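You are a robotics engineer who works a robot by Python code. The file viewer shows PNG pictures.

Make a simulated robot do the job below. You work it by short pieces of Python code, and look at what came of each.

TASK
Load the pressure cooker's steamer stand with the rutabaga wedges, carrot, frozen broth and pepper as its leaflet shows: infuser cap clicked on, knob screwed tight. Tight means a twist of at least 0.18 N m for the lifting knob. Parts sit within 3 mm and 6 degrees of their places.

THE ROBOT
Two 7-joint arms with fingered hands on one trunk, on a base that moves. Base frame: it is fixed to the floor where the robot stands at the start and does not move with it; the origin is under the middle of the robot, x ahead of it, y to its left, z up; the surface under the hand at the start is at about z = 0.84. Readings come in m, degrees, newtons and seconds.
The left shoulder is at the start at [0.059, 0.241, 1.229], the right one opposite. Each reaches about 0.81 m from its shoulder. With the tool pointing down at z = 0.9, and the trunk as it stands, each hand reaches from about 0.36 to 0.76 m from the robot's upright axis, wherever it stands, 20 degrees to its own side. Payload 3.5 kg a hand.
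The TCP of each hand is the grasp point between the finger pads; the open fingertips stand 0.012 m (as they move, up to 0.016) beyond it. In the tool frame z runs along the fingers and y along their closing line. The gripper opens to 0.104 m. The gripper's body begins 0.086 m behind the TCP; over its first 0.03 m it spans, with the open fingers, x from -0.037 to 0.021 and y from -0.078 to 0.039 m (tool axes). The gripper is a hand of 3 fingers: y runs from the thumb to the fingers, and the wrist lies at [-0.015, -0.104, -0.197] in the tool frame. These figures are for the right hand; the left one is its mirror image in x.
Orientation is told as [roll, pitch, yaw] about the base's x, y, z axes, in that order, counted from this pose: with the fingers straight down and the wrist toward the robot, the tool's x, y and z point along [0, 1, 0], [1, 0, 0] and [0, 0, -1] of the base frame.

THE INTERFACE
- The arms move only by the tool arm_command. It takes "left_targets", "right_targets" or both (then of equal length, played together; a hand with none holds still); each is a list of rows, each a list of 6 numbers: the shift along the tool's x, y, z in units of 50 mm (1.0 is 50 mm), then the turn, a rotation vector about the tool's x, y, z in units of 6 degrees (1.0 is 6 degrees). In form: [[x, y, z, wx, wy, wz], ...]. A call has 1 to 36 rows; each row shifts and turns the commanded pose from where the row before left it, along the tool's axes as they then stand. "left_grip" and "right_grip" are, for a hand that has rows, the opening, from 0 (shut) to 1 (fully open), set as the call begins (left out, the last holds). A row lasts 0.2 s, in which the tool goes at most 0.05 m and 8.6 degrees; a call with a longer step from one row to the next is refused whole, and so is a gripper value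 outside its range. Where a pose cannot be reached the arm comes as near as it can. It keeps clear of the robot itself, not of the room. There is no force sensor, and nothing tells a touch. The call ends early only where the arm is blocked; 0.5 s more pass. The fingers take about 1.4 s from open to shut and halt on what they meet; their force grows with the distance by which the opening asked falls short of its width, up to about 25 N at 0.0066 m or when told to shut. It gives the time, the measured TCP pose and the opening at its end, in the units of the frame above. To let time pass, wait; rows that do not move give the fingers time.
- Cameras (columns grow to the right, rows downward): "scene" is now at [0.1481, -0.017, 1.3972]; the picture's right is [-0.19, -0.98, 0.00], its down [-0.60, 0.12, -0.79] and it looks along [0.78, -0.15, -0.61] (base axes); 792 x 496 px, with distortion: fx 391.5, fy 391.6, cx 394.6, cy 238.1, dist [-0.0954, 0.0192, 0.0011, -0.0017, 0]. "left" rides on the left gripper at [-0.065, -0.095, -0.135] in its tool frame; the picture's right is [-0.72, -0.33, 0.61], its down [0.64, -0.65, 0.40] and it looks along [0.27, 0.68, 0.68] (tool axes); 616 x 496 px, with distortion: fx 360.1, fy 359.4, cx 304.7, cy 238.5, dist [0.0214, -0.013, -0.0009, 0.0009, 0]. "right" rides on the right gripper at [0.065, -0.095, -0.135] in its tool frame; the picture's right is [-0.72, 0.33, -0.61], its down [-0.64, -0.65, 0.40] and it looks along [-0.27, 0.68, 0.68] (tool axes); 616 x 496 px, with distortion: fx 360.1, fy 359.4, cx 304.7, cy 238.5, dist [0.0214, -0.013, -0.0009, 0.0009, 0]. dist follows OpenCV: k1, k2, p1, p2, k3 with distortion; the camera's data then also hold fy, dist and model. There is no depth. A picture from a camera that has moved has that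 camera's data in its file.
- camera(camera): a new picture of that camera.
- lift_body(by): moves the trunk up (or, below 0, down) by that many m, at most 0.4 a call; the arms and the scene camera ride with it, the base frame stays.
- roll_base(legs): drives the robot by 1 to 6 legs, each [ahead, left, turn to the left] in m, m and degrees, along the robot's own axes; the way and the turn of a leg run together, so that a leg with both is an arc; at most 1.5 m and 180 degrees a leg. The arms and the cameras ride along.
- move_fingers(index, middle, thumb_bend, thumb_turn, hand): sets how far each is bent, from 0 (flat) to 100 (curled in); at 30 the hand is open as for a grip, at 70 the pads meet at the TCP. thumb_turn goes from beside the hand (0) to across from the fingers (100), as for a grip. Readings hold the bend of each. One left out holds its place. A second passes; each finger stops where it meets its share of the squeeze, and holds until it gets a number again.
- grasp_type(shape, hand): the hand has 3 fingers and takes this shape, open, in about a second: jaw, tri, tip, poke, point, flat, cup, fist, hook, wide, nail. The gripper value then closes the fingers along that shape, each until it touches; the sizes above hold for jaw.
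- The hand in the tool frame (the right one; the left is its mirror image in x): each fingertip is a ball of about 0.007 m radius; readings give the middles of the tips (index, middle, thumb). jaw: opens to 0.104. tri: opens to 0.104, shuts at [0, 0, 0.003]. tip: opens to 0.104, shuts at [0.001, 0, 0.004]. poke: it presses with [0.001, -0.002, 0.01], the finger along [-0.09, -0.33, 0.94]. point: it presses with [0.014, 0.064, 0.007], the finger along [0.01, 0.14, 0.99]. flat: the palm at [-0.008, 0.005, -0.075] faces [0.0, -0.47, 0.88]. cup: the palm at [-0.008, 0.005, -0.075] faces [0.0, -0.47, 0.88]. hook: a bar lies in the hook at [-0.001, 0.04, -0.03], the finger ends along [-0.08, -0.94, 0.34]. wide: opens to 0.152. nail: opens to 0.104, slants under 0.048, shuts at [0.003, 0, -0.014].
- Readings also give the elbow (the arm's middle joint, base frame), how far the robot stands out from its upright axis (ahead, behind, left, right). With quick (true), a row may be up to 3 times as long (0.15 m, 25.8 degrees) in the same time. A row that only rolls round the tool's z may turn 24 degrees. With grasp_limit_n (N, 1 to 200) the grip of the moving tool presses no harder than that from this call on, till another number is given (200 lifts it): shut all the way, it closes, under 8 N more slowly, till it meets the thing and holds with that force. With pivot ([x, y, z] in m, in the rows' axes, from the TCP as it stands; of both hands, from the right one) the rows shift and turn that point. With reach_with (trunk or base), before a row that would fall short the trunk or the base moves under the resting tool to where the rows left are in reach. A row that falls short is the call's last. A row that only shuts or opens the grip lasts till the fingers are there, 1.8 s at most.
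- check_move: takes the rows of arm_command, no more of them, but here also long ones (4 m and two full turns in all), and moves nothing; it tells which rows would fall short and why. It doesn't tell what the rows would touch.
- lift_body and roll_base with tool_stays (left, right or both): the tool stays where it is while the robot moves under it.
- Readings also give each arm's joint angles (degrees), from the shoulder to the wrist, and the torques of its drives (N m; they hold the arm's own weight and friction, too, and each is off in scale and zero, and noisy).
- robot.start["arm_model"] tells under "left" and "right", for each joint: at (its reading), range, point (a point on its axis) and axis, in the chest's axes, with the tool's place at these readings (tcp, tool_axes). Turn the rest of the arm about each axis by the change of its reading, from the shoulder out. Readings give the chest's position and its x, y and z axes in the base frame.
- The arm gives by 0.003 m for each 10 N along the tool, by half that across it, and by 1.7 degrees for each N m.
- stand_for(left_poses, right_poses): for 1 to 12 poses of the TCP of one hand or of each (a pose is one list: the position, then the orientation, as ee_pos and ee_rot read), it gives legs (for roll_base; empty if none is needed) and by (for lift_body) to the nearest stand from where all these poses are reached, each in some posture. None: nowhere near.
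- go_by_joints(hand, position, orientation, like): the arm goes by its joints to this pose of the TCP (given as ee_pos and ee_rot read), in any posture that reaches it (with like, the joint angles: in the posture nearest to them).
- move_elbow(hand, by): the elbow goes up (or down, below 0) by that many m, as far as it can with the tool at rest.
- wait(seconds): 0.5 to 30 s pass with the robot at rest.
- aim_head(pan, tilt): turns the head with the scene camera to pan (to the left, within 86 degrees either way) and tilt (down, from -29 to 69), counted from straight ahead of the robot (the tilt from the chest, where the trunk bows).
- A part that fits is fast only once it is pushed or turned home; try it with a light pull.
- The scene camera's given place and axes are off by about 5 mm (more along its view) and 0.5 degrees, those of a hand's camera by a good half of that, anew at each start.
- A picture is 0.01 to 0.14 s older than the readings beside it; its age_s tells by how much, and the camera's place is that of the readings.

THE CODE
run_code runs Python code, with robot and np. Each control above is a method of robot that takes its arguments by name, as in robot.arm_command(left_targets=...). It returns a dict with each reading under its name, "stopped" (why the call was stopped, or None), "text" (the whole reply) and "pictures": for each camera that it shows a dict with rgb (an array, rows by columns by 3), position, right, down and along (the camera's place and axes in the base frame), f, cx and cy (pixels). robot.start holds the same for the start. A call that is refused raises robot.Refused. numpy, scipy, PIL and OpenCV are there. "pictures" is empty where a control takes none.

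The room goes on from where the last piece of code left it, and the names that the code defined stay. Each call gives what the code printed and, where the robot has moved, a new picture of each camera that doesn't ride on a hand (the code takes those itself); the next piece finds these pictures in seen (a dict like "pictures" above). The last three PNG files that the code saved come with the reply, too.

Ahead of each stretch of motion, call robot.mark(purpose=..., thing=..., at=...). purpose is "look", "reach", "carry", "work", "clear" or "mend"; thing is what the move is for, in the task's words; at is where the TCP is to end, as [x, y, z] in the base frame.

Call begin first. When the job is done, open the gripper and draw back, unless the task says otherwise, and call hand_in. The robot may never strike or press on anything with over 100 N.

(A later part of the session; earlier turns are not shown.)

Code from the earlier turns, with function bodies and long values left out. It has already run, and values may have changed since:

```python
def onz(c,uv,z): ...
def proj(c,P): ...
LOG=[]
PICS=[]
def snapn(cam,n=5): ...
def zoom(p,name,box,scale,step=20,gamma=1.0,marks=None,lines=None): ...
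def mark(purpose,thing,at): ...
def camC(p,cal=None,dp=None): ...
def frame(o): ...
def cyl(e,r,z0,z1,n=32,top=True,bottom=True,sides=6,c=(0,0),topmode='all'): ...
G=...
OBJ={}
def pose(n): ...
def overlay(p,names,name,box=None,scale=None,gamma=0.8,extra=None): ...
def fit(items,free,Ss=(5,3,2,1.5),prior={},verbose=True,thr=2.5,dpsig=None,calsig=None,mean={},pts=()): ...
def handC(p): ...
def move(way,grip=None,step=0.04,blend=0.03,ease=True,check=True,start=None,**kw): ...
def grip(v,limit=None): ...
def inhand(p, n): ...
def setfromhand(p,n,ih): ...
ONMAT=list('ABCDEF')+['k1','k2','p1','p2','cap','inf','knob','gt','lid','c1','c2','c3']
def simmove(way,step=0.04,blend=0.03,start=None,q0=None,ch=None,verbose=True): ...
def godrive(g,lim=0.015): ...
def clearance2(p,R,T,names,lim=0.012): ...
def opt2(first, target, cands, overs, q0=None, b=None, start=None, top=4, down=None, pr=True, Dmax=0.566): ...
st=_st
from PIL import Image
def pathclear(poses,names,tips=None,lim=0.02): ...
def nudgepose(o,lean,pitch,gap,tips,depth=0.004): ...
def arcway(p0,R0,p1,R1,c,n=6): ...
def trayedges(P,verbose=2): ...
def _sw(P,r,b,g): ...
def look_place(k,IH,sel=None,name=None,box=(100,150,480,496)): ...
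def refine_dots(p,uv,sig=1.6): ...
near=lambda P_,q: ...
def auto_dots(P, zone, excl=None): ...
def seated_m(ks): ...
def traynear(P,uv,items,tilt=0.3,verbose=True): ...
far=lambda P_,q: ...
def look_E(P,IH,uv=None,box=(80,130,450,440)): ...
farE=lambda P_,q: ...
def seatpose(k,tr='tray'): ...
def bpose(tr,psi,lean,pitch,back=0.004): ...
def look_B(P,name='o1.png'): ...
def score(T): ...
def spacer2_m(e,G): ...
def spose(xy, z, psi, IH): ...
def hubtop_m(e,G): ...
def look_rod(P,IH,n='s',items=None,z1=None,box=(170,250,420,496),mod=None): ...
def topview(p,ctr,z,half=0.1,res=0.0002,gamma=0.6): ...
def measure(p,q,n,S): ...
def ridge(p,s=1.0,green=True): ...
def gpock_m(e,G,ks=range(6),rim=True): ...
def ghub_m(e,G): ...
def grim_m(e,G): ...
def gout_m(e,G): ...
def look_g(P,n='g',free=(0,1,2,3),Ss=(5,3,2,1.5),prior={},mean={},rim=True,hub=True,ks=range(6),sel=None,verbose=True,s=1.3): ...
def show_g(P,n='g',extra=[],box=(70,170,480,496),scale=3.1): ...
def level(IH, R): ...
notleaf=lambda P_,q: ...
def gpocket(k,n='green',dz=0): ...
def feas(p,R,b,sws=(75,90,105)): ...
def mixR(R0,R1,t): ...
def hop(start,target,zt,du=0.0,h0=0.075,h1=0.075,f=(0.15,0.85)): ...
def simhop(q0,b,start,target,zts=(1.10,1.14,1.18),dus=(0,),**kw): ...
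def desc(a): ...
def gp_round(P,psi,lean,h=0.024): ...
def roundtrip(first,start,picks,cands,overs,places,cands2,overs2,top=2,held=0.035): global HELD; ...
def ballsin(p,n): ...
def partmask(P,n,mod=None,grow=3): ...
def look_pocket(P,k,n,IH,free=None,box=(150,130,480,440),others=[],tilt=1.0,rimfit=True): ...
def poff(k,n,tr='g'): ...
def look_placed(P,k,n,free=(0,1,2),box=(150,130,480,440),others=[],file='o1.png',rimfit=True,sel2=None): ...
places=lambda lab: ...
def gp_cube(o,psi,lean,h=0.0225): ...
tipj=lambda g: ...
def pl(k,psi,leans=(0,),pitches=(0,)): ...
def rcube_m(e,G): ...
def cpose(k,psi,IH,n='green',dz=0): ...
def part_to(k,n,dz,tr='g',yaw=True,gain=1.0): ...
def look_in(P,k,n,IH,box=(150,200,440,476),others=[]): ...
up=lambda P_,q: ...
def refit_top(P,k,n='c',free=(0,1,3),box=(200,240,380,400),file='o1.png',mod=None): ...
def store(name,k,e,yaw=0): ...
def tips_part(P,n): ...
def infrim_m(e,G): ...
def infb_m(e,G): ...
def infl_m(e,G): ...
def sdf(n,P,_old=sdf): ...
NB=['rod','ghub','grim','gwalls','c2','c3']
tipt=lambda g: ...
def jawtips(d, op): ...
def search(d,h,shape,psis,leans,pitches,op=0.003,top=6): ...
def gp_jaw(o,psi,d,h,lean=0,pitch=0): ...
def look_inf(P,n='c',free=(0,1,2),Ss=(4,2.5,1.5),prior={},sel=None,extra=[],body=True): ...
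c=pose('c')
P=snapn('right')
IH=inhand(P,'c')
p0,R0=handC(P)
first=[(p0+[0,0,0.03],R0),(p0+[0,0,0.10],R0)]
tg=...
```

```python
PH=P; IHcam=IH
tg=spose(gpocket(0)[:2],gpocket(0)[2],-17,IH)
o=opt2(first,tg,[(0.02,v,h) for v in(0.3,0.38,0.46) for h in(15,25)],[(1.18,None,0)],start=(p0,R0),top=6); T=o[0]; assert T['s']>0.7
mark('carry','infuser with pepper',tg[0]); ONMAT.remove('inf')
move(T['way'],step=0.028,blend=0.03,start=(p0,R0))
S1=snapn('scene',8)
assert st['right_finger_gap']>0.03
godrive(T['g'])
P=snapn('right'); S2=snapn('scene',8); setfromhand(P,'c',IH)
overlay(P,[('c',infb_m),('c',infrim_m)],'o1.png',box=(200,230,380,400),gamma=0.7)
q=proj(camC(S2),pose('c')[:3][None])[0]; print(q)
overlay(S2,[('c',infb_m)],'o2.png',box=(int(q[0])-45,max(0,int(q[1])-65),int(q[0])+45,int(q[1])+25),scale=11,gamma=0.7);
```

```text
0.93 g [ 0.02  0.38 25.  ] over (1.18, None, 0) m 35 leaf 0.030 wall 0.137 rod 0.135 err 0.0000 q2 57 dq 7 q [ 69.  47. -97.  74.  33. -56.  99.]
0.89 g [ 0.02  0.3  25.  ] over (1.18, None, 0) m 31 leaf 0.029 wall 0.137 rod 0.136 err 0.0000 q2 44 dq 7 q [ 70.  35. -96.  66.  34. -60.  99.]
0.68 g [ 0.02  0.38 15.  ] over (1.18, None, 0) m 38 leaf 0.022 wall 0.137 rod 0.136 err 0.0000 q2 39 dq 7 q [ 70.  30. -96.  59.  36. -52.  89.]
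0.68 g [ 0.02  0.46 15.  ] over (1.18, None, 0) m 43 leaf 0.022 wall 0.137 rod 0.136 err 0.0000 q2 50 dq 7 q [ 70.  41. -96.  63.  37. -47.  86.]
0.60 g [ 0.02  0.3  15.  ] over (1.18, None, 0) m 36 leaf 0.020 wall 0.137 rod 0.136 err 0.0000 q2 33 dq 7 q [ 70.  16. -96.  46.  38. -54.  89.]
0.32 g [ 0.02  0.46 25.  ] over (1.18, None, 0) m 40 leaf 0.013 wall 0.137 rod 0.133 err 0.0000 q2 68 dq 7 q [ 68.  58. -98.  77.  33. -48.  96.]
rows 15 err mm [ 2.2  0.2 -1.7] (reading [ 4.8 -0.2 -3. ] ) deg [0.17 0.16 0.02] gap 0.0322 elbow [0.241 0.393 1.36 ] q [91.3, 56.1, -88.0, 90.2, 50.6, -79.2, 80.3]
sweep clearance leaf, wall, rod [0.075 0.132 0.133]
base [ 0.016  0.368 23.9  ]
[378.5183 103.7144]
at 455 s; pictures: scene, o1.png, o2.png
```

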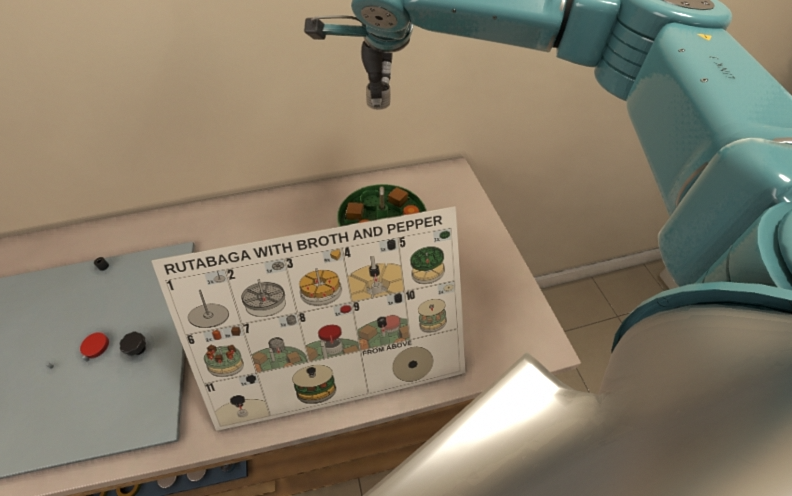

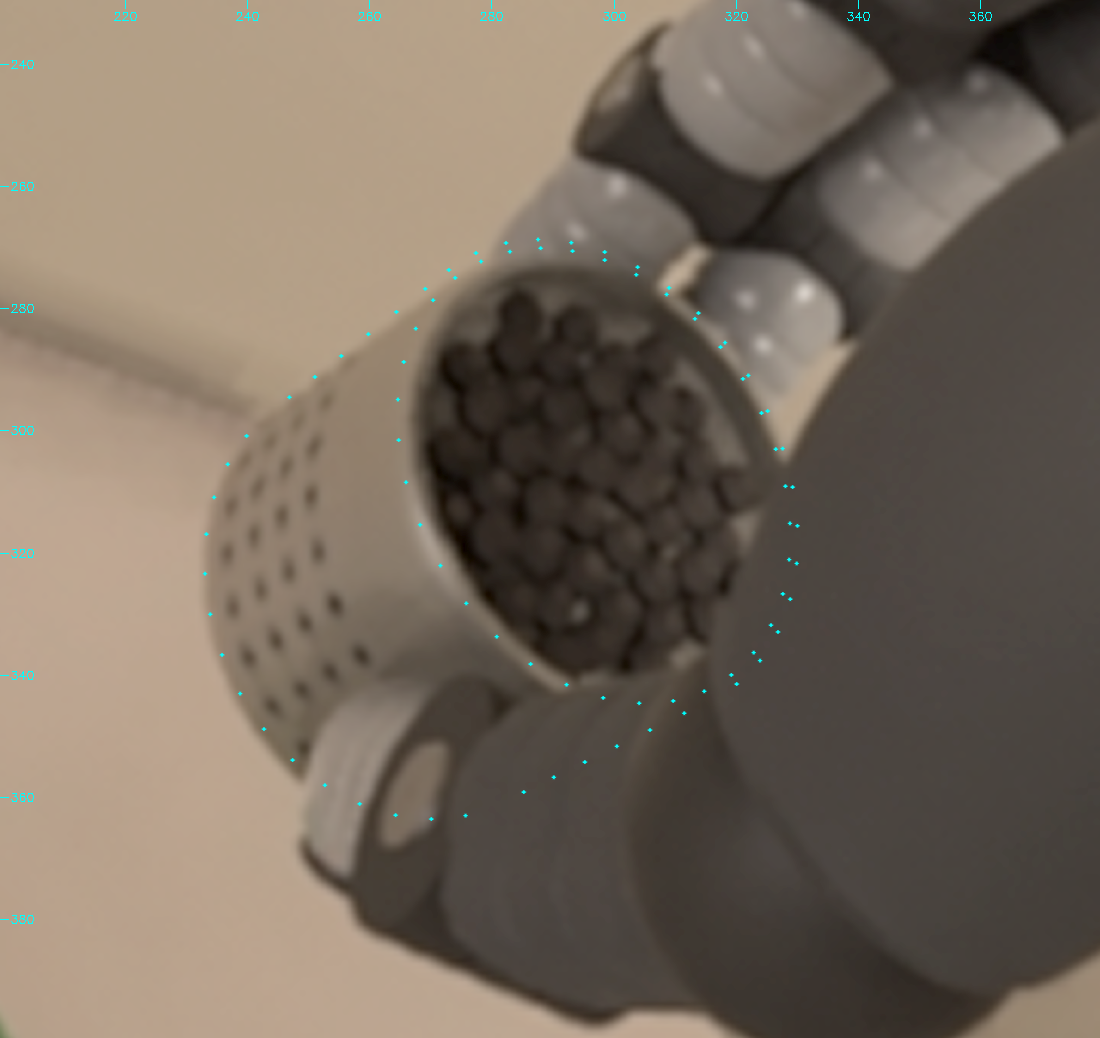

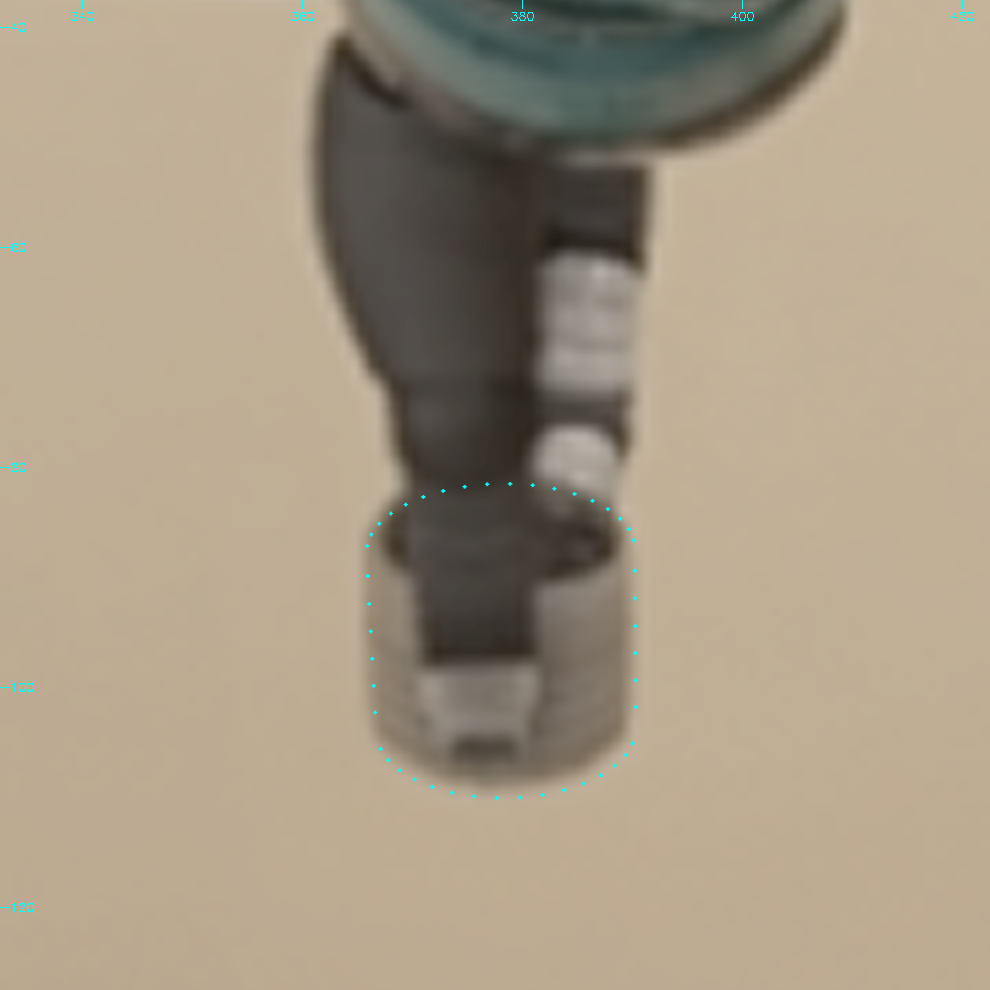

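```python
pp,R_=handC(P); Tp=[pp+R_@np.array(t) for t in ([0.0057,0.0236,0.004],[-0.011,0.0228,0.004],[0,-0.025,0.003])]
c=camC(S2); ex=[]
for t,r in zip(Tp,(0.0068,0.0068,0.0075)):
    d=t-c['position']; d/=np.linalg.norm(d); a=np.cross(d,[0,0,1]); a/=np.linalg.norm(a); b=np.cross(d,a)
    ex+= [t+r*(np.cos(x)*a+np.sin(x)*b) for x in np.linspace(0,6.28,12,endpoint=False)]
print('view dir',d, np.linalg.norm(Tp[2]-c['position']))
overlay(S2,[('c',infb_m)],'o2.png',box=(355,70,400,115),scale=24,gamma=0.7,extra=np.array(ex));
zoom(S2,'o1.png',(355,70,400,115),24,gamma=0.7,step=5);
```

```text
view dir [ 0.8453 -0.1693 -0.5067] 0.6565794725683329
at 455 s; pictures: o2.png, o1.png
```

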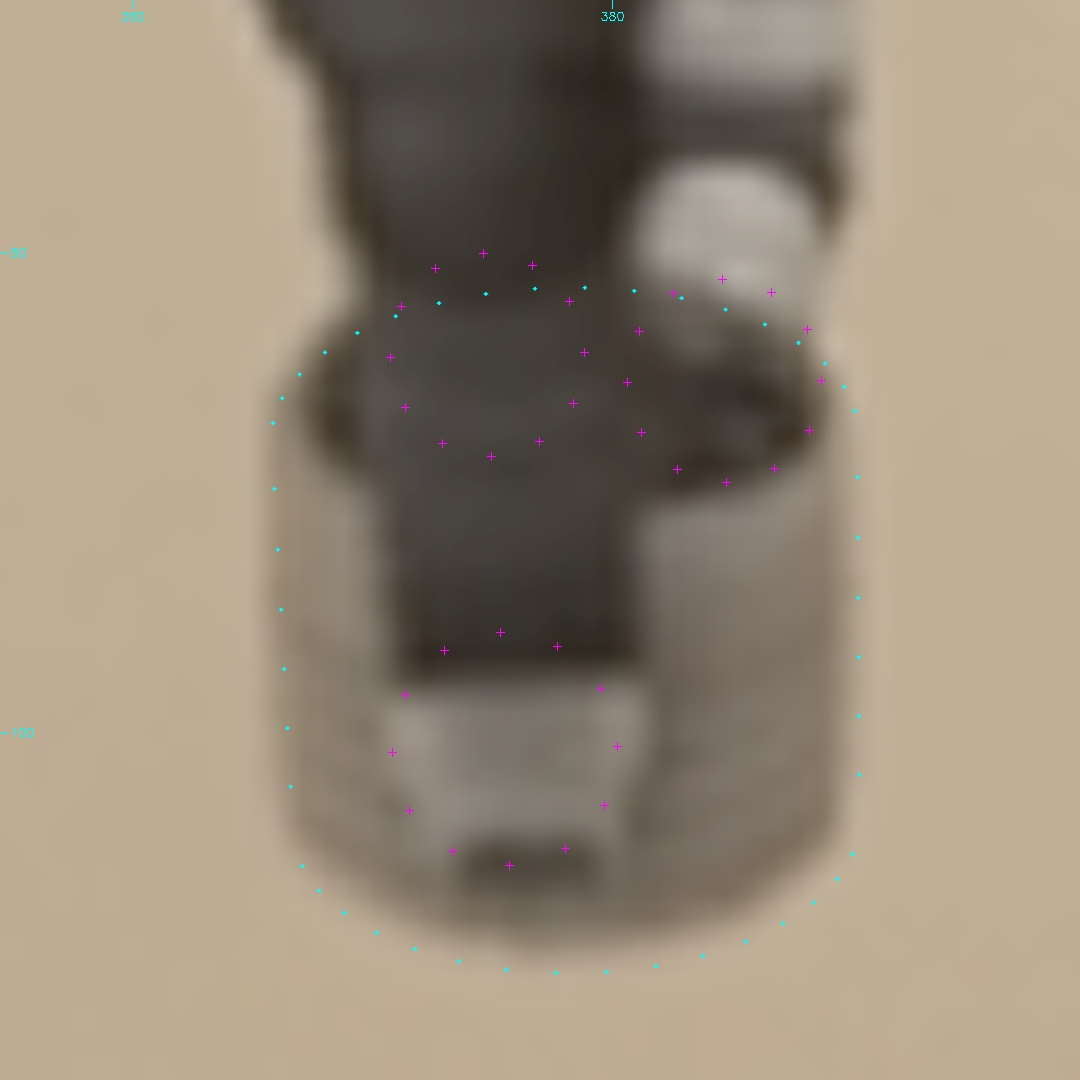

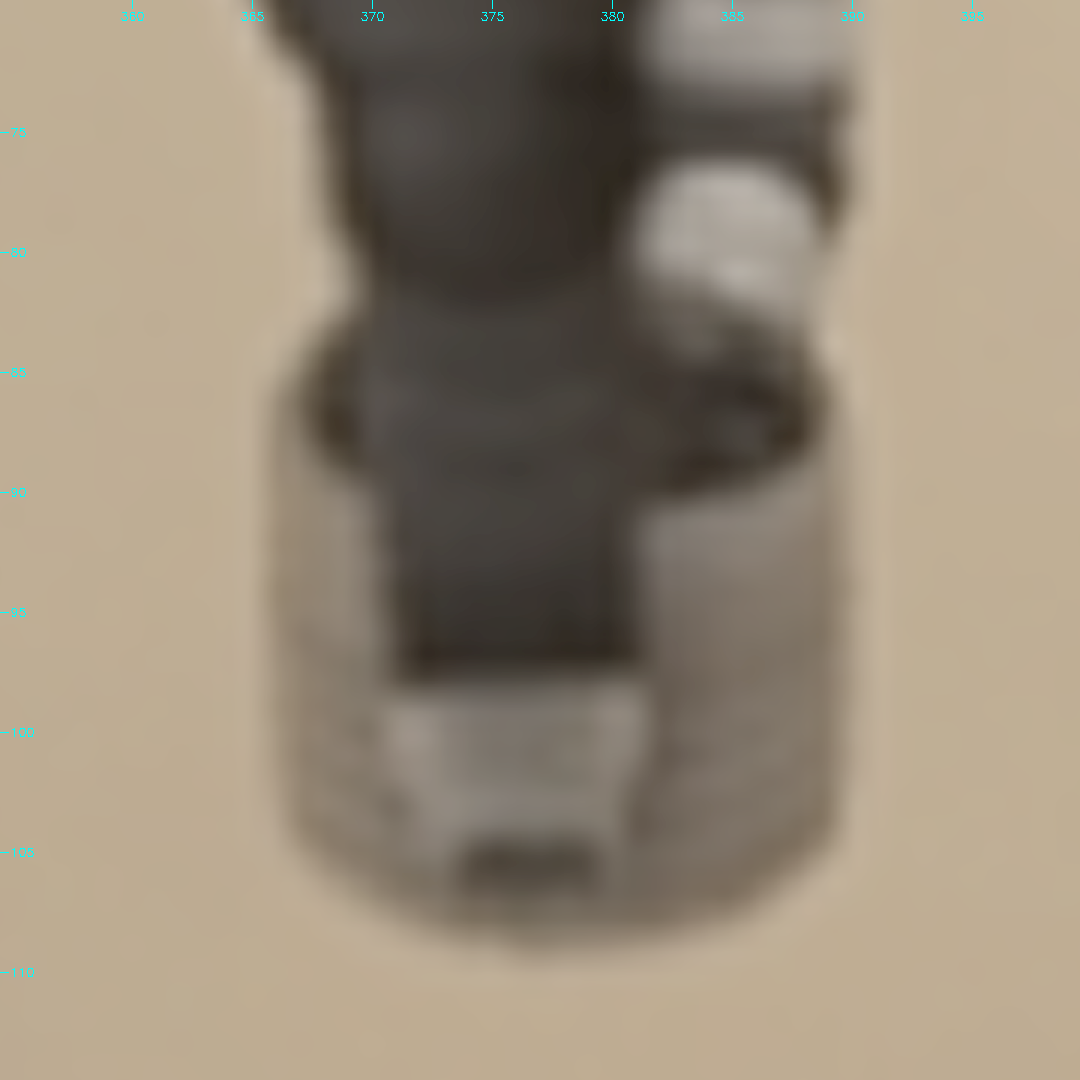

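```python
print(st['right_fingertips'], st['right_finger_gap'], [L['right_fingertips'] for L in LOG[-4:]])
setfromhand(P,'c',IHcam); c0=pose('c').copy(); cam=camC(P); pp,R_=handC(P)
def infs_m(e,G): return cyl(e,G['i_r'],0,G['i_h'],36,sides=6,top=False)
G0=dict(G)
for back in(0.0,0.002,0.004,0.006):
    G.update(G0); d=c0[:3]-cam['position']; D=np.linalg.norm(d); d/=D; OBJ['c']=list(c0); OBJ['c'][:3]=list(c0[:3]-d*back); k=1-back/D
    G['i_r']*=k; G['i_h']*=k; G['i_rr']=0.0186*k
    fit([(ridge(P,0.8,green=False),'c',infrim_m),(P,'c',infs_m)],[('c',i) for i in(0,1,4,5)]+['i_r','i_h','i_rr'],Ss=(3,2,1.5),prior={('c',4):0.7,('c',5):0.7,'i_h':0.001,'i_r':0.0005,'i_rr':0.0005},thr=1.5)
    t,Ro=frame(pose('c')); Tt=[Ro.T@(pp+R_@np.array(x)-t)*1000 for x in ([0.0057,0.0236,0.004],[-0.011,0.0228,0.004],[0,-0.025,0.003])]
    print('back',back,'radial of tips',[round(np.hypot(*x[:2]),1) for x in Tt],'heights',[round(x[2],1) for x in Tt])
G.update(G0)
```

```text
[[0.0064, 0.0224, 0.0042], [-0.0109, 0.023, 0.0044], [-0.0013, -0.0238, 0.0027]] 0.0319 [[[0.0055, 0.0317, 0.0038], [-0.0107, 0.0312, 0.0035], [-0.0004, -0.033, 0.0036]], [[0.0054, 0.0238, 0.0044], [-0.0109, 0.023, 0.0044], [-0.0004, -0.0251, 0.0031]], [[0.0054, 0.0238, 0.0044], [-0.0109, 0.023, 0.0044], [-0.0002, -0.0244, 0.0029]], [[0.0064, 0.0224, 0.0042], [-0.0109, 0.023, 0.0044], [-0.0013, -0.0238, 0.0027]]]
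c0=707.62(0.22) c1=234.14(0.37) c4=-0.02(0.53) c5=0.41(0.53) i_r=20.07(0.28) i_h=30.76(0.51) i_rr=18.89(0.26)
  n,med 174r:c:12:0.20 174:c:16:0.18
back 0.0 radial of tips [np.float64(22.5), np.float64(22.2), np.float64(27.5)] heights [np.float64(24.4), np.float64(23.4), np.float64(21.8)]
c0=706.80(0.22) c1=235.00(0.37) c4=-0.03(0.53) c5=0.40(0.53) i_r=19.88(0.28) i_h=30.47(0.50) i_rr=18.71(0.25)
  n,med 174r:c:12:0.20 174:c:16:0.18
back 0.002 radial of tips [np.float64(23.3), np.float64(23.4), np.float64(26.4)] heights [np.float64(22.8), np.float64(21.8), np.float64(20.2)]
c0=705.99(0.22) c1=235.86(0.36) c4=-0.03(0.53) c5=0.40(0.53) i_r=19.68(0.28) i_h=30.17(0.50) i_rr=18.53(0.25)
  n,med 174r:c:12:0.20 174:c:16:0.18
back 0.004 radial of tips [np.float64(24.2), np.float64(24.6), np.float64(25.3)] heights [np.float64(21.2), np.float64(20.2), np.float64(18.6)]
c0=705.17(0.21) c1=236.72(0.36) c4=-0.03(0.53) c5=0.40(0.53) i_r=19.48(0.28) i_h=29.88(0.49) i_rr=18.35(0.25)
  n,med 174r:c:12:0.20 174:c:16:0.18
back 0.006 radial of tips [np.float64(25.1), np.float64(25.8), np.float64(24.2)] heights [np.float64(19.6), np.float64(18.6), np.float64(17.0)]
at 455 s; pictures: none, as the robot has not moved
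```

```python
back=0.004; d=c0[:3]-cam['position']; D=np.linalg.norm(d); d/=D; OBJ['c']=list(c0); OBJ['c'][:3]=list(c0[:3]-d*back)
G['i_r']=0.0197; G['i_h']=0.0302; G['i_rr']=0.0185
fit([(ridge(P,0.8,green=False),'c',infrim_m),(P,'c',infs_m)],[('c',i) for i in(0,1,4,5)],Ss=(3,2,1.5),prior={('c',4):0.7,('c',5):0.7},thr=1.5); IH=inhand(P,'c')
for psi in(-21,-19,-17,-15):
    tg=spose(gpocket(0)[:2],gpocket(0)[2]+0.0025,psi,IH); print(psi,clearance2(*tg,jawtips(0.0394,0.001)[0],NB,lim=0.03)[:6])
tg=spose(gpocket(0)[:2],gpocket(0)[2],-17,IH)
way=[(tg[0]+[0,0,0.12],tg[1]),(tg[0]+[0,0,0.030],tg[1])]
s=simmove(way); print(pathclear(s['poses'],['rod','ghub','grim','c2','c3'])); assert s['m']>15 and s['leaf']>0.02 and s['err']<0.002
```

```text
c0=705.98(0.21) c1=235.84(0.14) c4=-0.11(0.29) c5=0.37(0.40)
  n,med 174r:c:11:0.15 174:c:16:0.20
-21 [(0.9, 'thumb', 'gwalls'), (2.1, 'index', 'grim'), (2.6, 'thumb', 'c2'), (3.8, 'middle', 'gwalls'), (4.5, 'index', 'gwalls'), (5.5, 'middle', 'grim')]
-19 [(0.9, 'thumb', 'gwalls'), (2.0, 'index', 'grim'), (3.8, 'middle', 'gwalls'), (3.8, 'thumb', 'c2'), (4.5, 'index', 'gwalls'), (5.0, 'middle', 'grim')]
-17 [(0.9, 'thumb', 'gwalls'), (1.9, 'index', 'grim'), (3.8, 'middle', 'gwalls'), (4.5, 'index', 'gwalls'), (4.6, 'middle', 'grim'), (4.9, 'thumb', 'rod')]
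-15 [(0.9, 'thumb', 'gwalls'), (1.9, 'index', 'grim'), (3.5, 'thumb', 'rod'), (3.8, 'middle', 'gwalls'), (4.2, 'middle', 'grim'), (4.5, 'index', 'gwalls')]
sim q [ 71.  45. -95.  74.  35. -58.  95.] err 0.0000 margin 35 (j6) leaf 0.046 wall 0.135 q2max 56 dq 4 elb [0.42 0.07 1.28]
[(8.6, ('thumb', 'rod'))]
at 455 s; pictures: none, as the robot has not moved
```

```python
move(way,step=0.03,blend=0.04)
P=snapn('right'); OBJ['g']=list(pose('green')); e=look_in(P,0,'c',IH,box=(100,180,460,496),others=['c2','k1'])
def relclear(P,tips=None,names=None):
    # clearance with the hand taken relative to the tray as seen in this picture
    p,R=handC(P); d=pose('green')[:3]-pose('g')[:3]; return clearance2(p+d,R,tips or P['st']['right_fingertips'],names or NB,lim=0.03)[:6]
print(relclear(P))
```

```text
rows 8 err mm [-1.  -0.1  3.3] (reading [-0.8  1.   1.5] ) deg [ 0.06 -0.08  0.2 ] gap 0.0321 elbow [0.421 0.074 1.276] q [70.9, 45.5, -94.9, 74.1, 35.1, -58.1, 95.0]
g0=654.93(0.13) g1=244.33(0.13) g2=918.26(0.29) g3=10.02(0.11) g4=-0.04(0.21) g5=-0.02(0.30)
  n,med 176r:g:28:0.22 176:g:14:0.12
  c in pocket 0: radial, tangential, height mm [-0.1  0.7 32.8] tilt 0.1 yaw -20.7
[(8.7, 'thumb', 'rod'), (18.7, 'thumb', 'c2'), (21.7, 'thumb', 'ghub')]
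at 457 s; pictures: scene, o1.png
```

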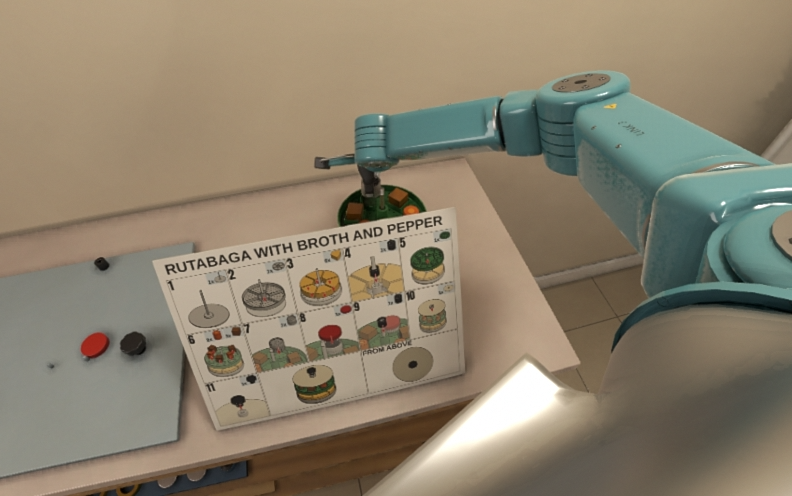

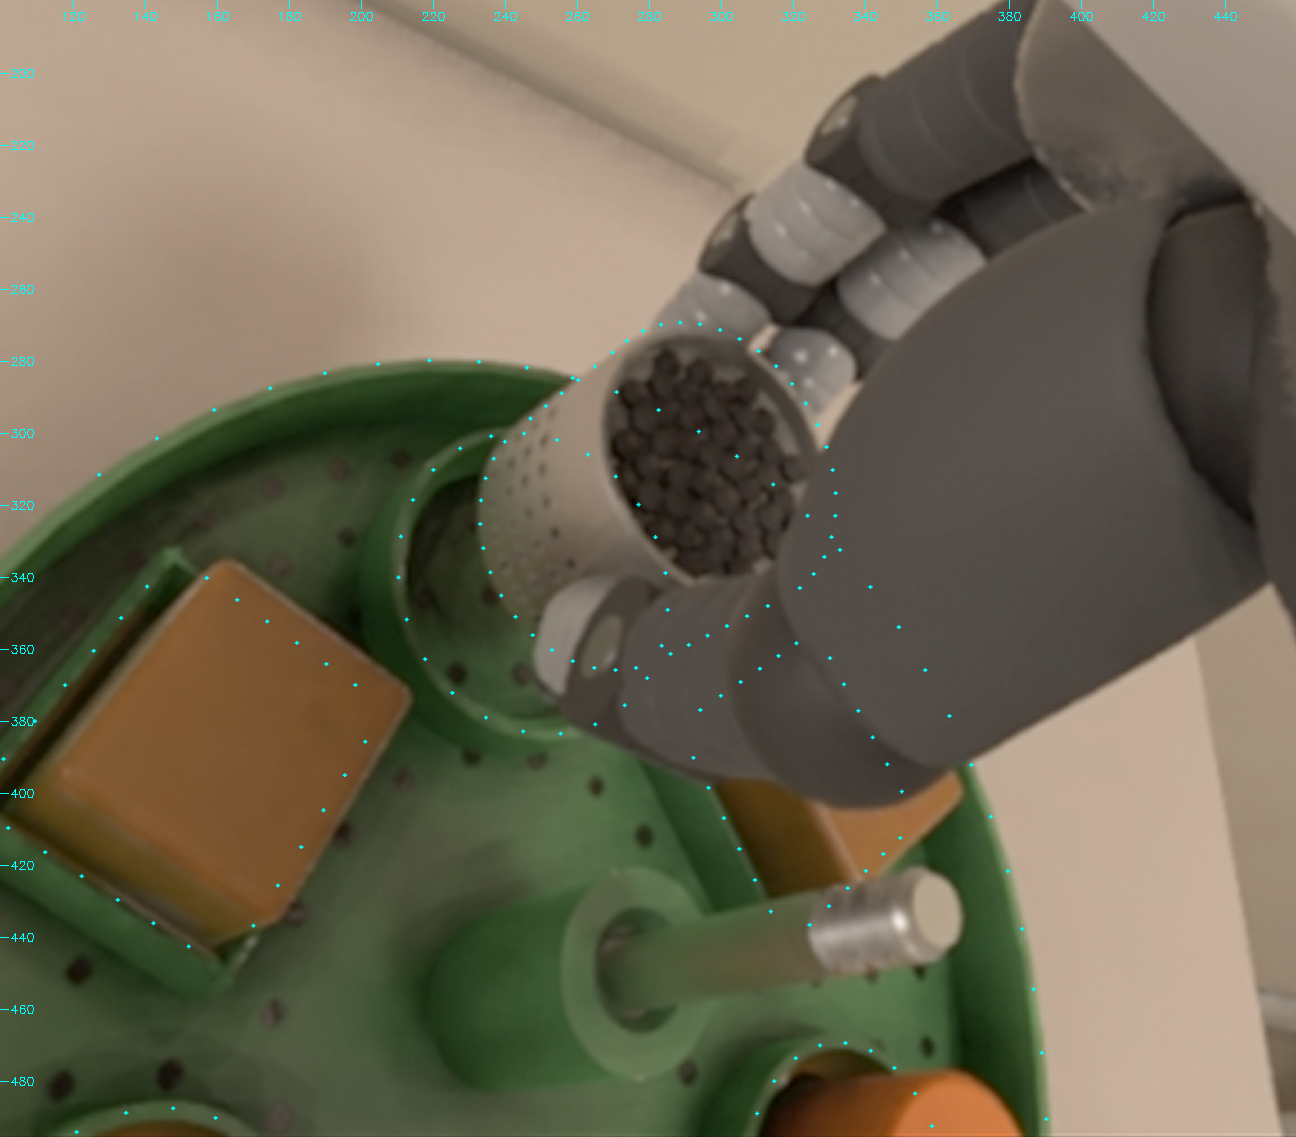

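```python
s0,t1=part_to(0,'c',0.003,gain=0.7,yaw=False)
move([(np.r_[t1[0][:2],s0[0][2]-0.009],t1[1]),t1],step=0.007,blend=0.002,start=s0)
P=snapn('right'); e=look_in(P,0,'c',IH,box=(100,180,460,496),others=['c2','k1']); print(relclear(P))
```

```text
rows 6 err mm [ 0.5 -0.5 -0. ] (reading [ 1.3 -0.6 -1.4] ) deg [ 0.06 -0.03 -0.12] gap 0.0315 elbow [0.418 0.082 1.261] q [67.4, 42.8, -94.6, 68.6, 33.1, -54.5, 96.1]
g0=654.63(0.12) g1=244.82(0.11) g2=918.50(0.25) g3=10.01(0.11) g4=-0.31(0.20) g5=0.18(0.28)
  n,med 177r:g:20:0.35 177:g:14:0.13
  c in pocket 0: radial, tangential, height mm [ 0.5 -0.9  3. ] tilt 0.5 yaw -20.8
[(0.9, 'thumb', 'gwalls'), (3.2, 'middle', 'gwalls'), (3.9, 'index', 'grim'), (4.2, 'index', 'gwalls'), (4.3, 'thumb', 'rod'), (6.5, 'thumb', 'c2')]
at 458 s; pictures: scene, o1.png
```

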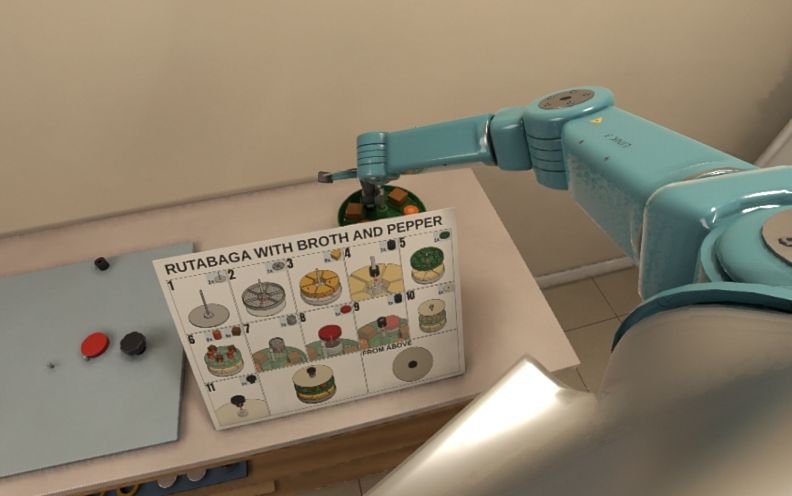

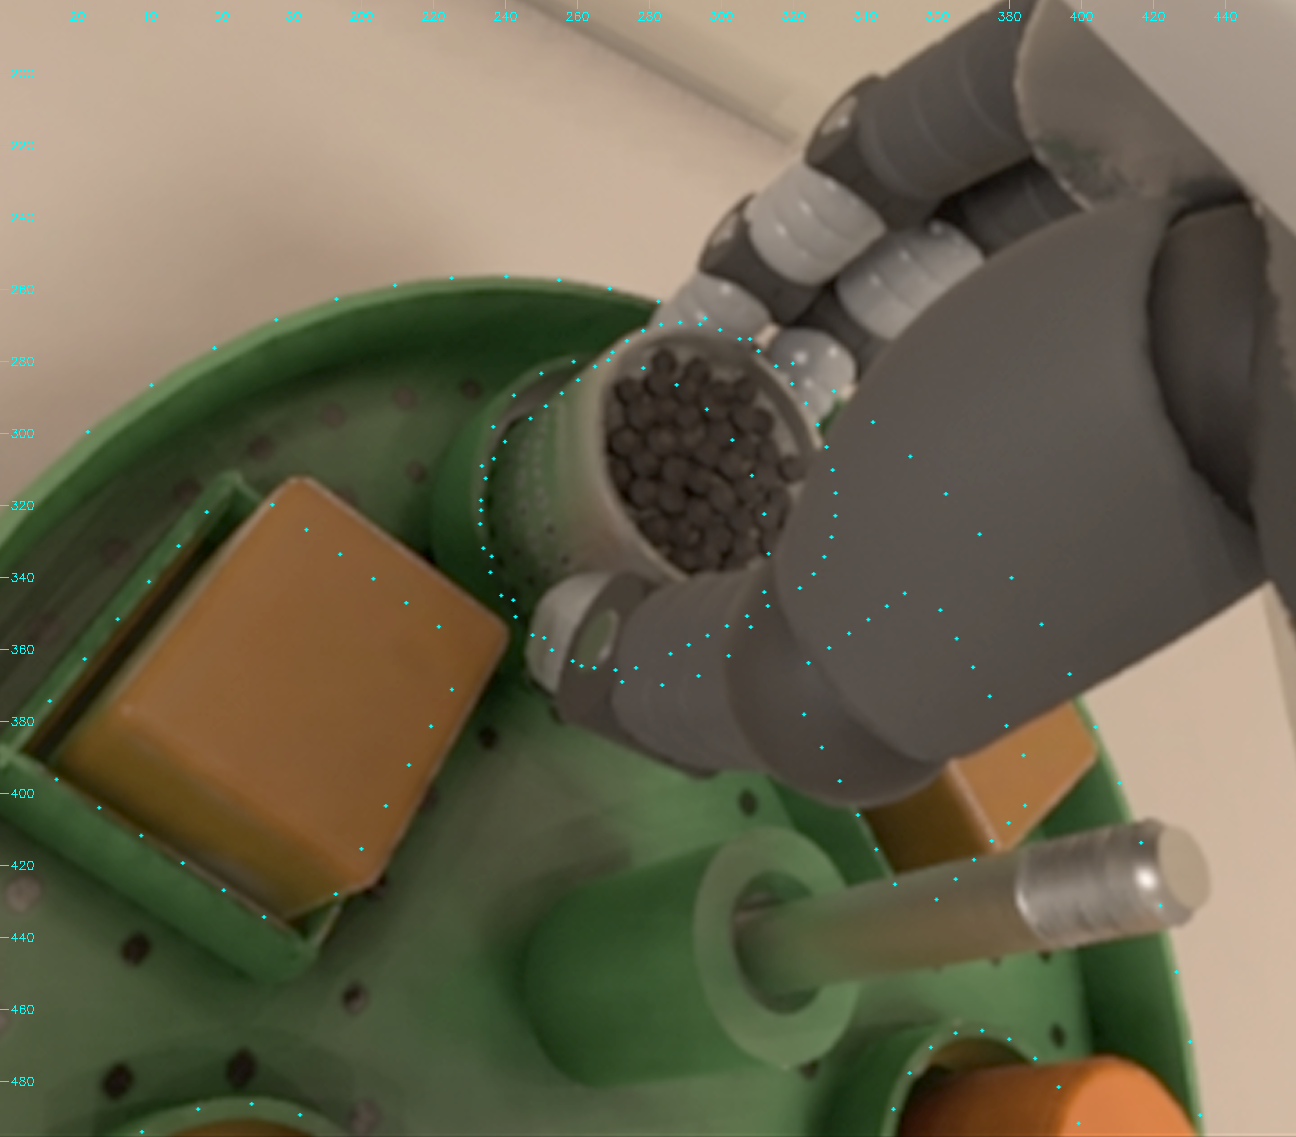

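```python
p0,R0=handC(P); mark('clear','infuser with pepper',p0+[0,0,0.1]); Pprev=P
grip(0.39)
P=snapn('right'); e=look_in(P,0,'c',IH,box=(100,180,460,496),others=['c2','k1']); print(relclear(P))
o=gpocket(0,'g'); OBJ['c'][2]=o[2]; OBJ['c'][4]=o[4]; OBJ['c'][5]=o[5]
fit([(ridge(P,0.8,green=False),'c',infrim_m)],[('c',0),('c',1)],Ss=(5,3,2,1.5),thr=1.5); e=poff(0,'c'); ballsin(P,'c')
overlay(P,[('c',infrim_m),('g',gpock_m)],'o1.png',box=(200,230,380,400),gamma=0.7);
```

```text
gap 0.0405 bend [54.0, 54.0, 54.0, 100.0] tips [[0.0065, 0.0272, 0.0035], [-0.0113, 0.0269, 0.004], [-0.0004, -0.0306, 0.0033]]
g0=652.31(0.14) g1=245.27(0.11) g2=918.74(0.27) g3=10.81(0.11) g4=0.23(0.21) g5=-0.05(0.26)
  n,med 178r:g:20:0.24 178:g:15:0.17
  c in pocket 0: radial, tangential, height mm [ 0.6 -1.7  1.4] tilt 0.1 yaw -21.6
[(0.7, 'index', 'grim'), (1.0, 'thumb', 'gwalls'), (3.2, 'middle', 'grim'), (3.5, 'middle', 'gwalls'), (3.8, 'thumb', 'ghub'), (3.9, 'index', 'gwalls')]
c0=710.65(0.16) c1=253.87(0.12)
  n,med 178r:c:16:0.22
  c in pocket 0: radial, tangential, height mm [ 2.9 -2.5  0. ] tilt 0.0 yaw -21.6
  index,middle,thumb s,y,h [[7.0, 24.3, 23.5], [-10.7, 24.2, 21.8], [0.1, -33.3, 19.4]]  pinch point [ 1.4 -3.7 20.8]
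at 460 s; pictures: scene, o1.png
```

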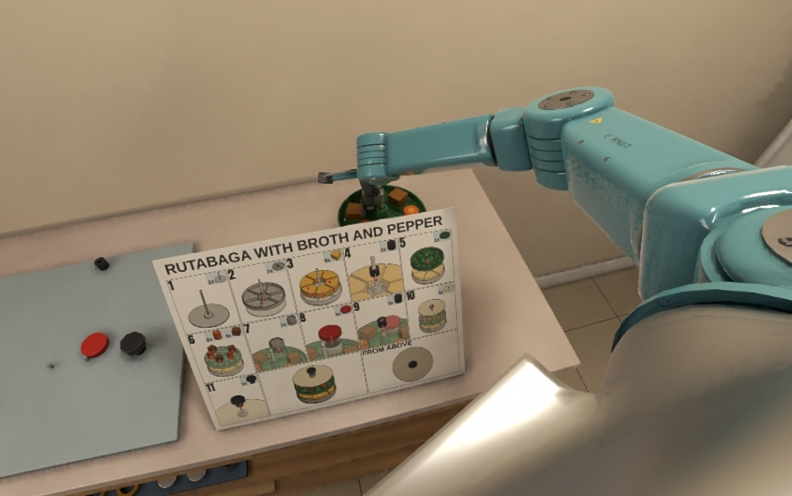

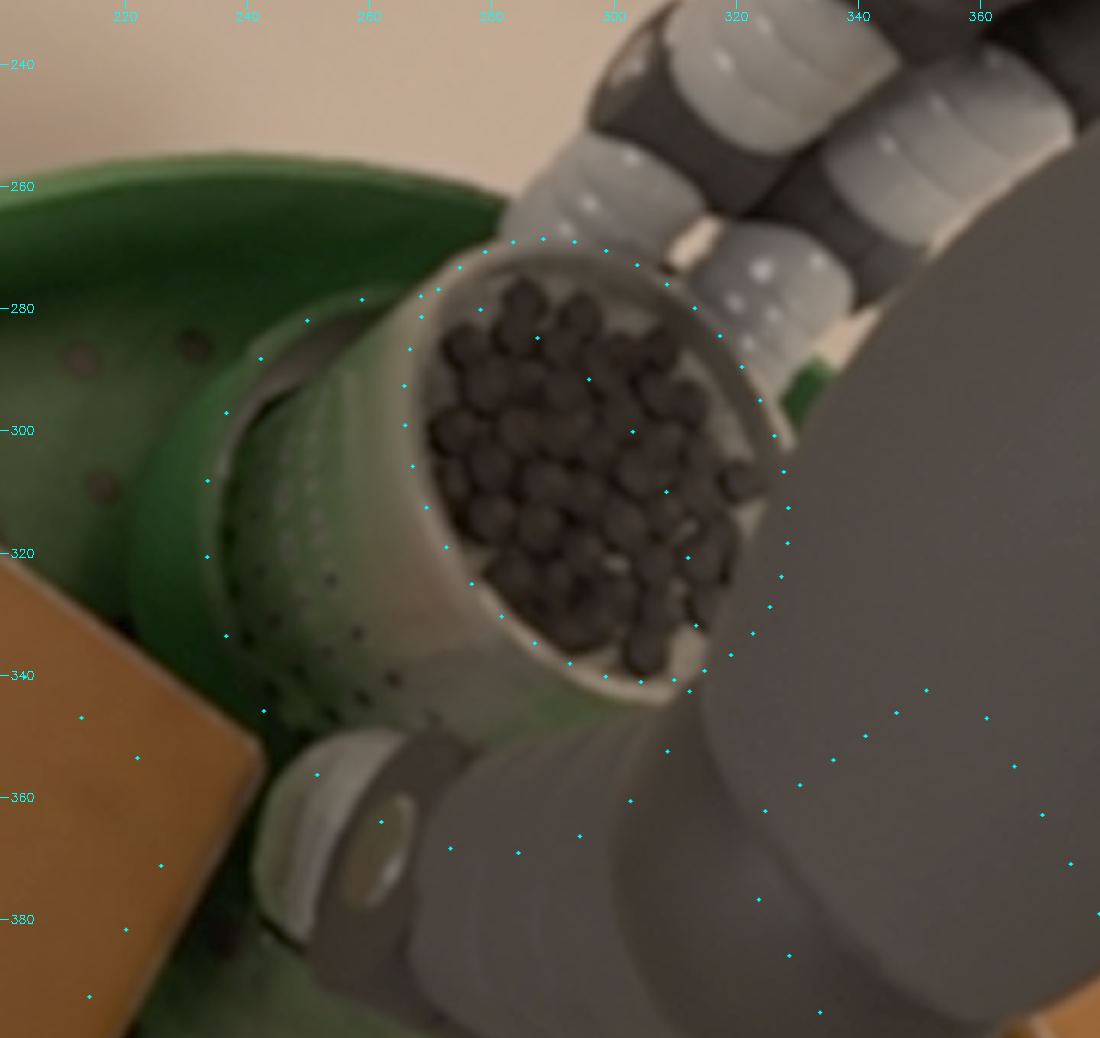

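```python
PI0=P; OBJ['gI0']=list(OBJ['g']); OBJ['green'][3]=10.6
ims=[]
for p in PICS:
    try:
        c=camC(p); X=pose('cap')[:3]+[0,0,0.005]; 
        if (X-c['position'])@c['along']<0.05: continue
        q=proj(c,X[None])[0]; h,w=p['rgb'].shape[:2]
        if not(25<q[0]<w-25 and 25<q[1]<h-25): continue
        px=p['rgb'][int(q[1]),int(q[0])].astype(int)
        if px[0]>px[1]*1.8: ims.append((np.linalg.norm(X-c['position']),p['id'],p['cam'],q.round(),(c['position']-X).round(2)))
    except Exception as ex: pass
ims.sort(key=lambda x:x[0])
for x in ims[:20]: print(x)
```

```text
(np.float64(0.20640270057035606), 111, 'right', array([438., 349.]), array([-0.12,  0.05,  0.16]))
(np.float64(0.2149271150820713), 66, 'right', array([440., 456.]), array([0.12, 0.04, 0.17]))
(np.float64(0.21506576164811875), 67, 'right', array([440., 456.]), array([0.12, 0.04, 0.17]))
(np.float64(0.21821347980218514), 65, 'right', array([444., 455.]), array([0.12, 0.04, 0.18]))
(np.float64(0.23095976049686703), 109, 'right', array([408., 376.]), array([-0.12,  0.05,  0.19]))
(np.float64(0.2329719829541527), 112, 'right', array([414., 377.]), array([-0.12,  0.05,  0.2 ]))
(np.float64(0.24197156755665833), 64, 'right', array([412., 466.]), array([0.12, 0.04, 0.21]))
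(np.float64(0.24751335639937042), 68, 'right', array([400., 470.]), array([0.12, 0.04, 0.21]))
(np.float64(0.2536550723753917), 97, 'right', array([305., 219.]), array([-0.17,  0.12,  0.15]))
(np.float64(0.25516365909173494), 96, 'right', array([303., 218.]), array([-0.17,  0.12,  0.15]))
(np.float64(0.25810346783092014), 54, 'right', array([208., 174.]), array([-0.18, -0.06,  0.17]))
(np.float64(0.26163312089180407), 55, 'right', array([210., 179.]), array([-0.19, -0.06,  0.18]))
(np.float64(0.2766530302123844), 95, 'right', array([278., 244.]), array([-0.17,  0.12,  0.19]))
(np.float64(0.2821591301805155), 53, 'right', array([216., 212.]), array([-0.18, -0.05,  0.21]))
(np.float64(0.3007129237433396), 145, 'right', array([334., 166.]), array([-0.24,  0.09,  0.16]))
(np.float64(0.3036347158967807), 147, 'right', array([341., 172.]), array([-0.24,  0.09,  0.15]))
(np.float64(0.30381672866326975), 146, 'right', array([342., 172.]), array([-0.24,  0.09,  0.15]))
(np.float64(0.3119485774291134), 132, 'right', array([187.,  71.]), array([-0.24, -0.1 ,  0.17]))
(np.float64(0.3125791761511226), 131, 'right', array([183.,  68.]), array([-0.24, -0.11,  0.17]))
(np.float64(0.3214375115705317), 144, 'right', array([306., 189.]), array([-0.24,  0.09,  0.19]))
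at 460 s; pictures: none, as the robot has not moved
```

```python
tiles=[]
for i in(111,66,97,54):
    p=PICS[i]; q=proj(camC(p),(pose('cap')[:3]+[0,0,0.005])[None])[0]; r=58
    x0=int(np.clip(q[0]-r,0,616-2*r)); y0=int(np.clip(q[1]-r,0,496-2*r))
    tiles.append(zoom(p,None,(x0,y0,x0+2*r,y0+2*r),5,gamma=0.7,step=20))
Image.fromarray(np.vstack([np.hstack(tiles[:2]),np.hstack(tiles[2:])])).save('o1.png')
q=proj(camC(S1),(pose('cap')[:3])[None])[0]; zoom(S1,'o2.png',(int(q[0])-50,int(q[1])-45,int(q[0])+70,int(q[1])+45),9,gamma=0.8,step=20);
```

```text
at 460 s; pictures: o1.png, o2.png
```

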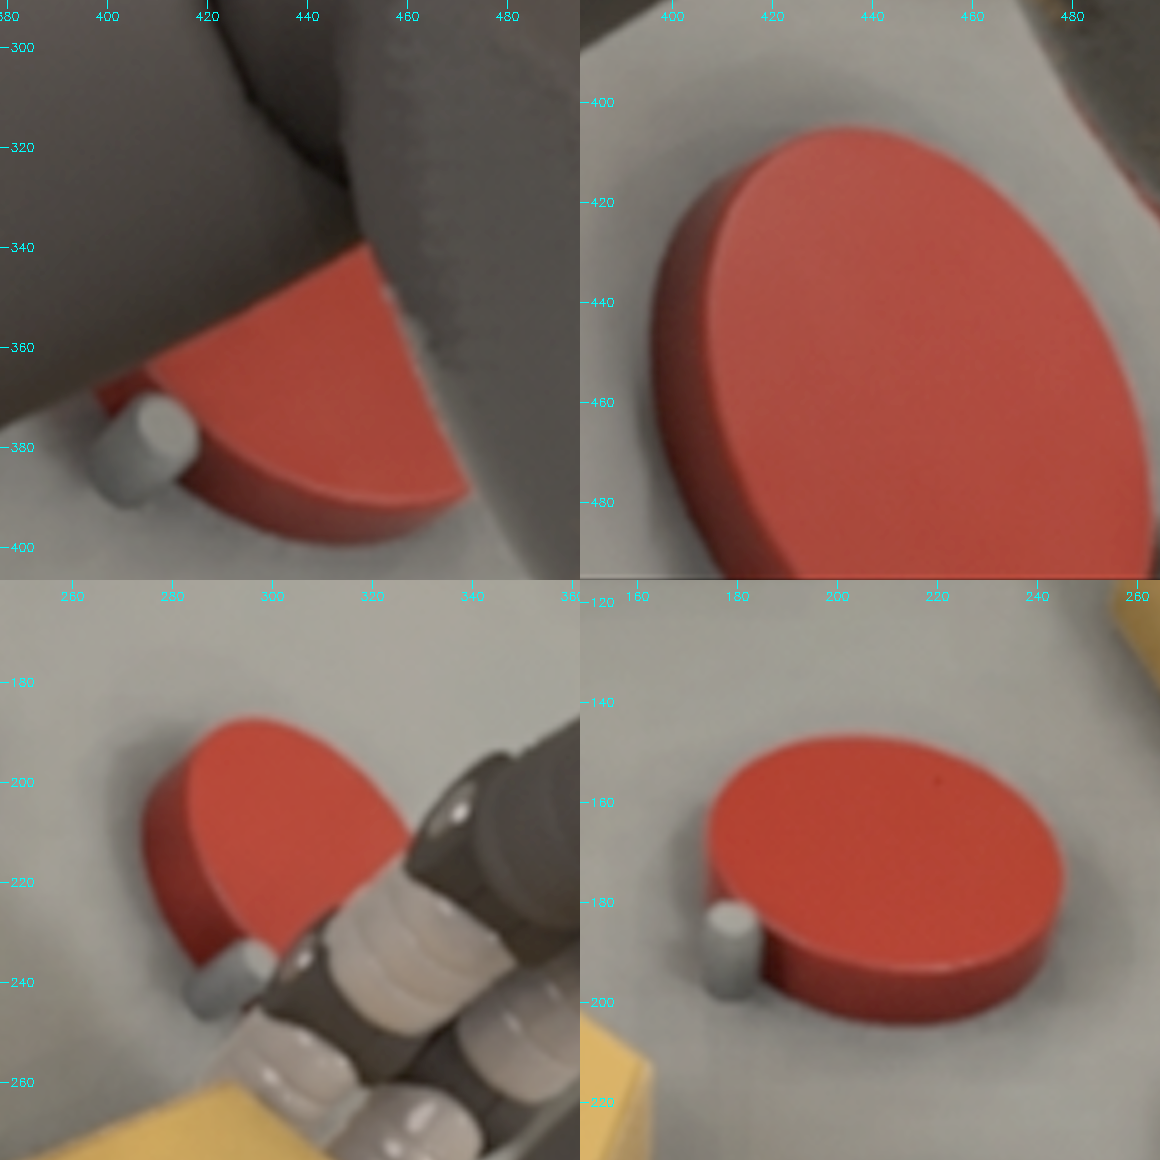

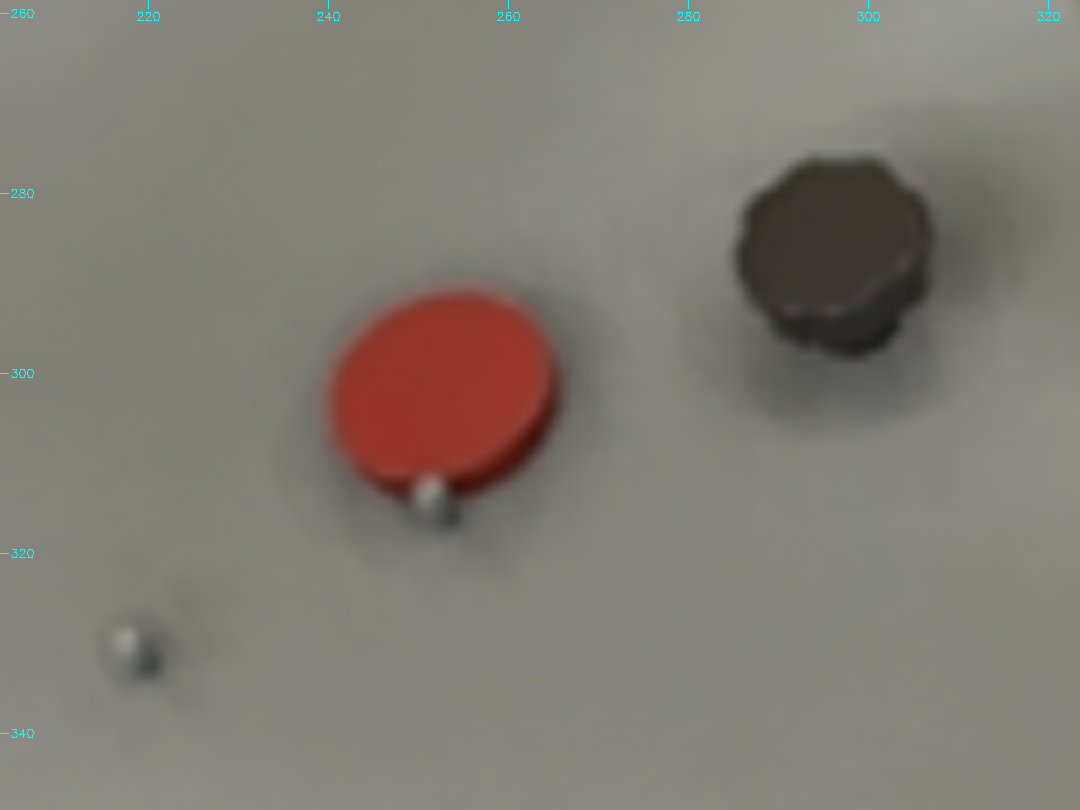

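```python
def capf_m(e,G): return cyl(e,G['cap_r'],0,G['cap_h'],36,sides=0,topmode='all')
def peg_m(e,G): return cyl(e,G['pg_r'],0,G['pg_h'],12,sides=2,topmode='far')
G.update(pg_r=0.0037,pg_h=0.010)
for i in(66,97,54,111): OBJ['cp%d'%i]=list(pose('cap'))+[0,0]
items=[(PICS[i],'cp%d'%i,capf_m) for i in(66,97,54)]
fit(items,[('cp%d'%i,j) for i in(66,97,54) for j in(0,1,2)]+['cap_r','cap_h'],Ss=(5,3,2,1.5),prior={('cp%d'%i,2):0.0008 for i in(66,97,54)})
for i,uv in((54,(179,183)),(97,(296,235.5))):
    c=camC(PICS[i],dp=PICS[i].get('dp'))
    for h in(0.009,0.011):
        X=onz(c,np.array([uv],float),pose('cp%d'%i)[2]+h)[0]; d=X[:2]-pose('cp%d'%i)[:2]; print(i,h,np.hypot(*d),np.degrees(np.arctan2(d[1],d[0])))
overlay(PICS[54],[('cp54',capf_m)],'o1.png',gamma=0.7);
```

```text
cp660=538.61(0.48) cp661=819.28(0.21) cp662=851.92(0.64) cp970=539.75(0.87) cp971=817.65(0.49) cp972=851.46(0.72) cp540=540.54(0.69) cp541=816.28(0.23) cp542=851.00(0.63) cap_r=23.14(0.10) cap_h=10.21(0.18)
  n,med 66:cp66:34:0.25 97:cp97:30:0.09 54:cp54:49:0.13
54 0.009 0.02473695284755615 150.70092735197352
54 0.011 0.02607653525114258 154.36321460111895
97 0.009 0.024331755753935185 155.63550939756325
97 0.011 0.026762421632272545 154.44632163377875
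at 460 s; pictures: o1.png
```

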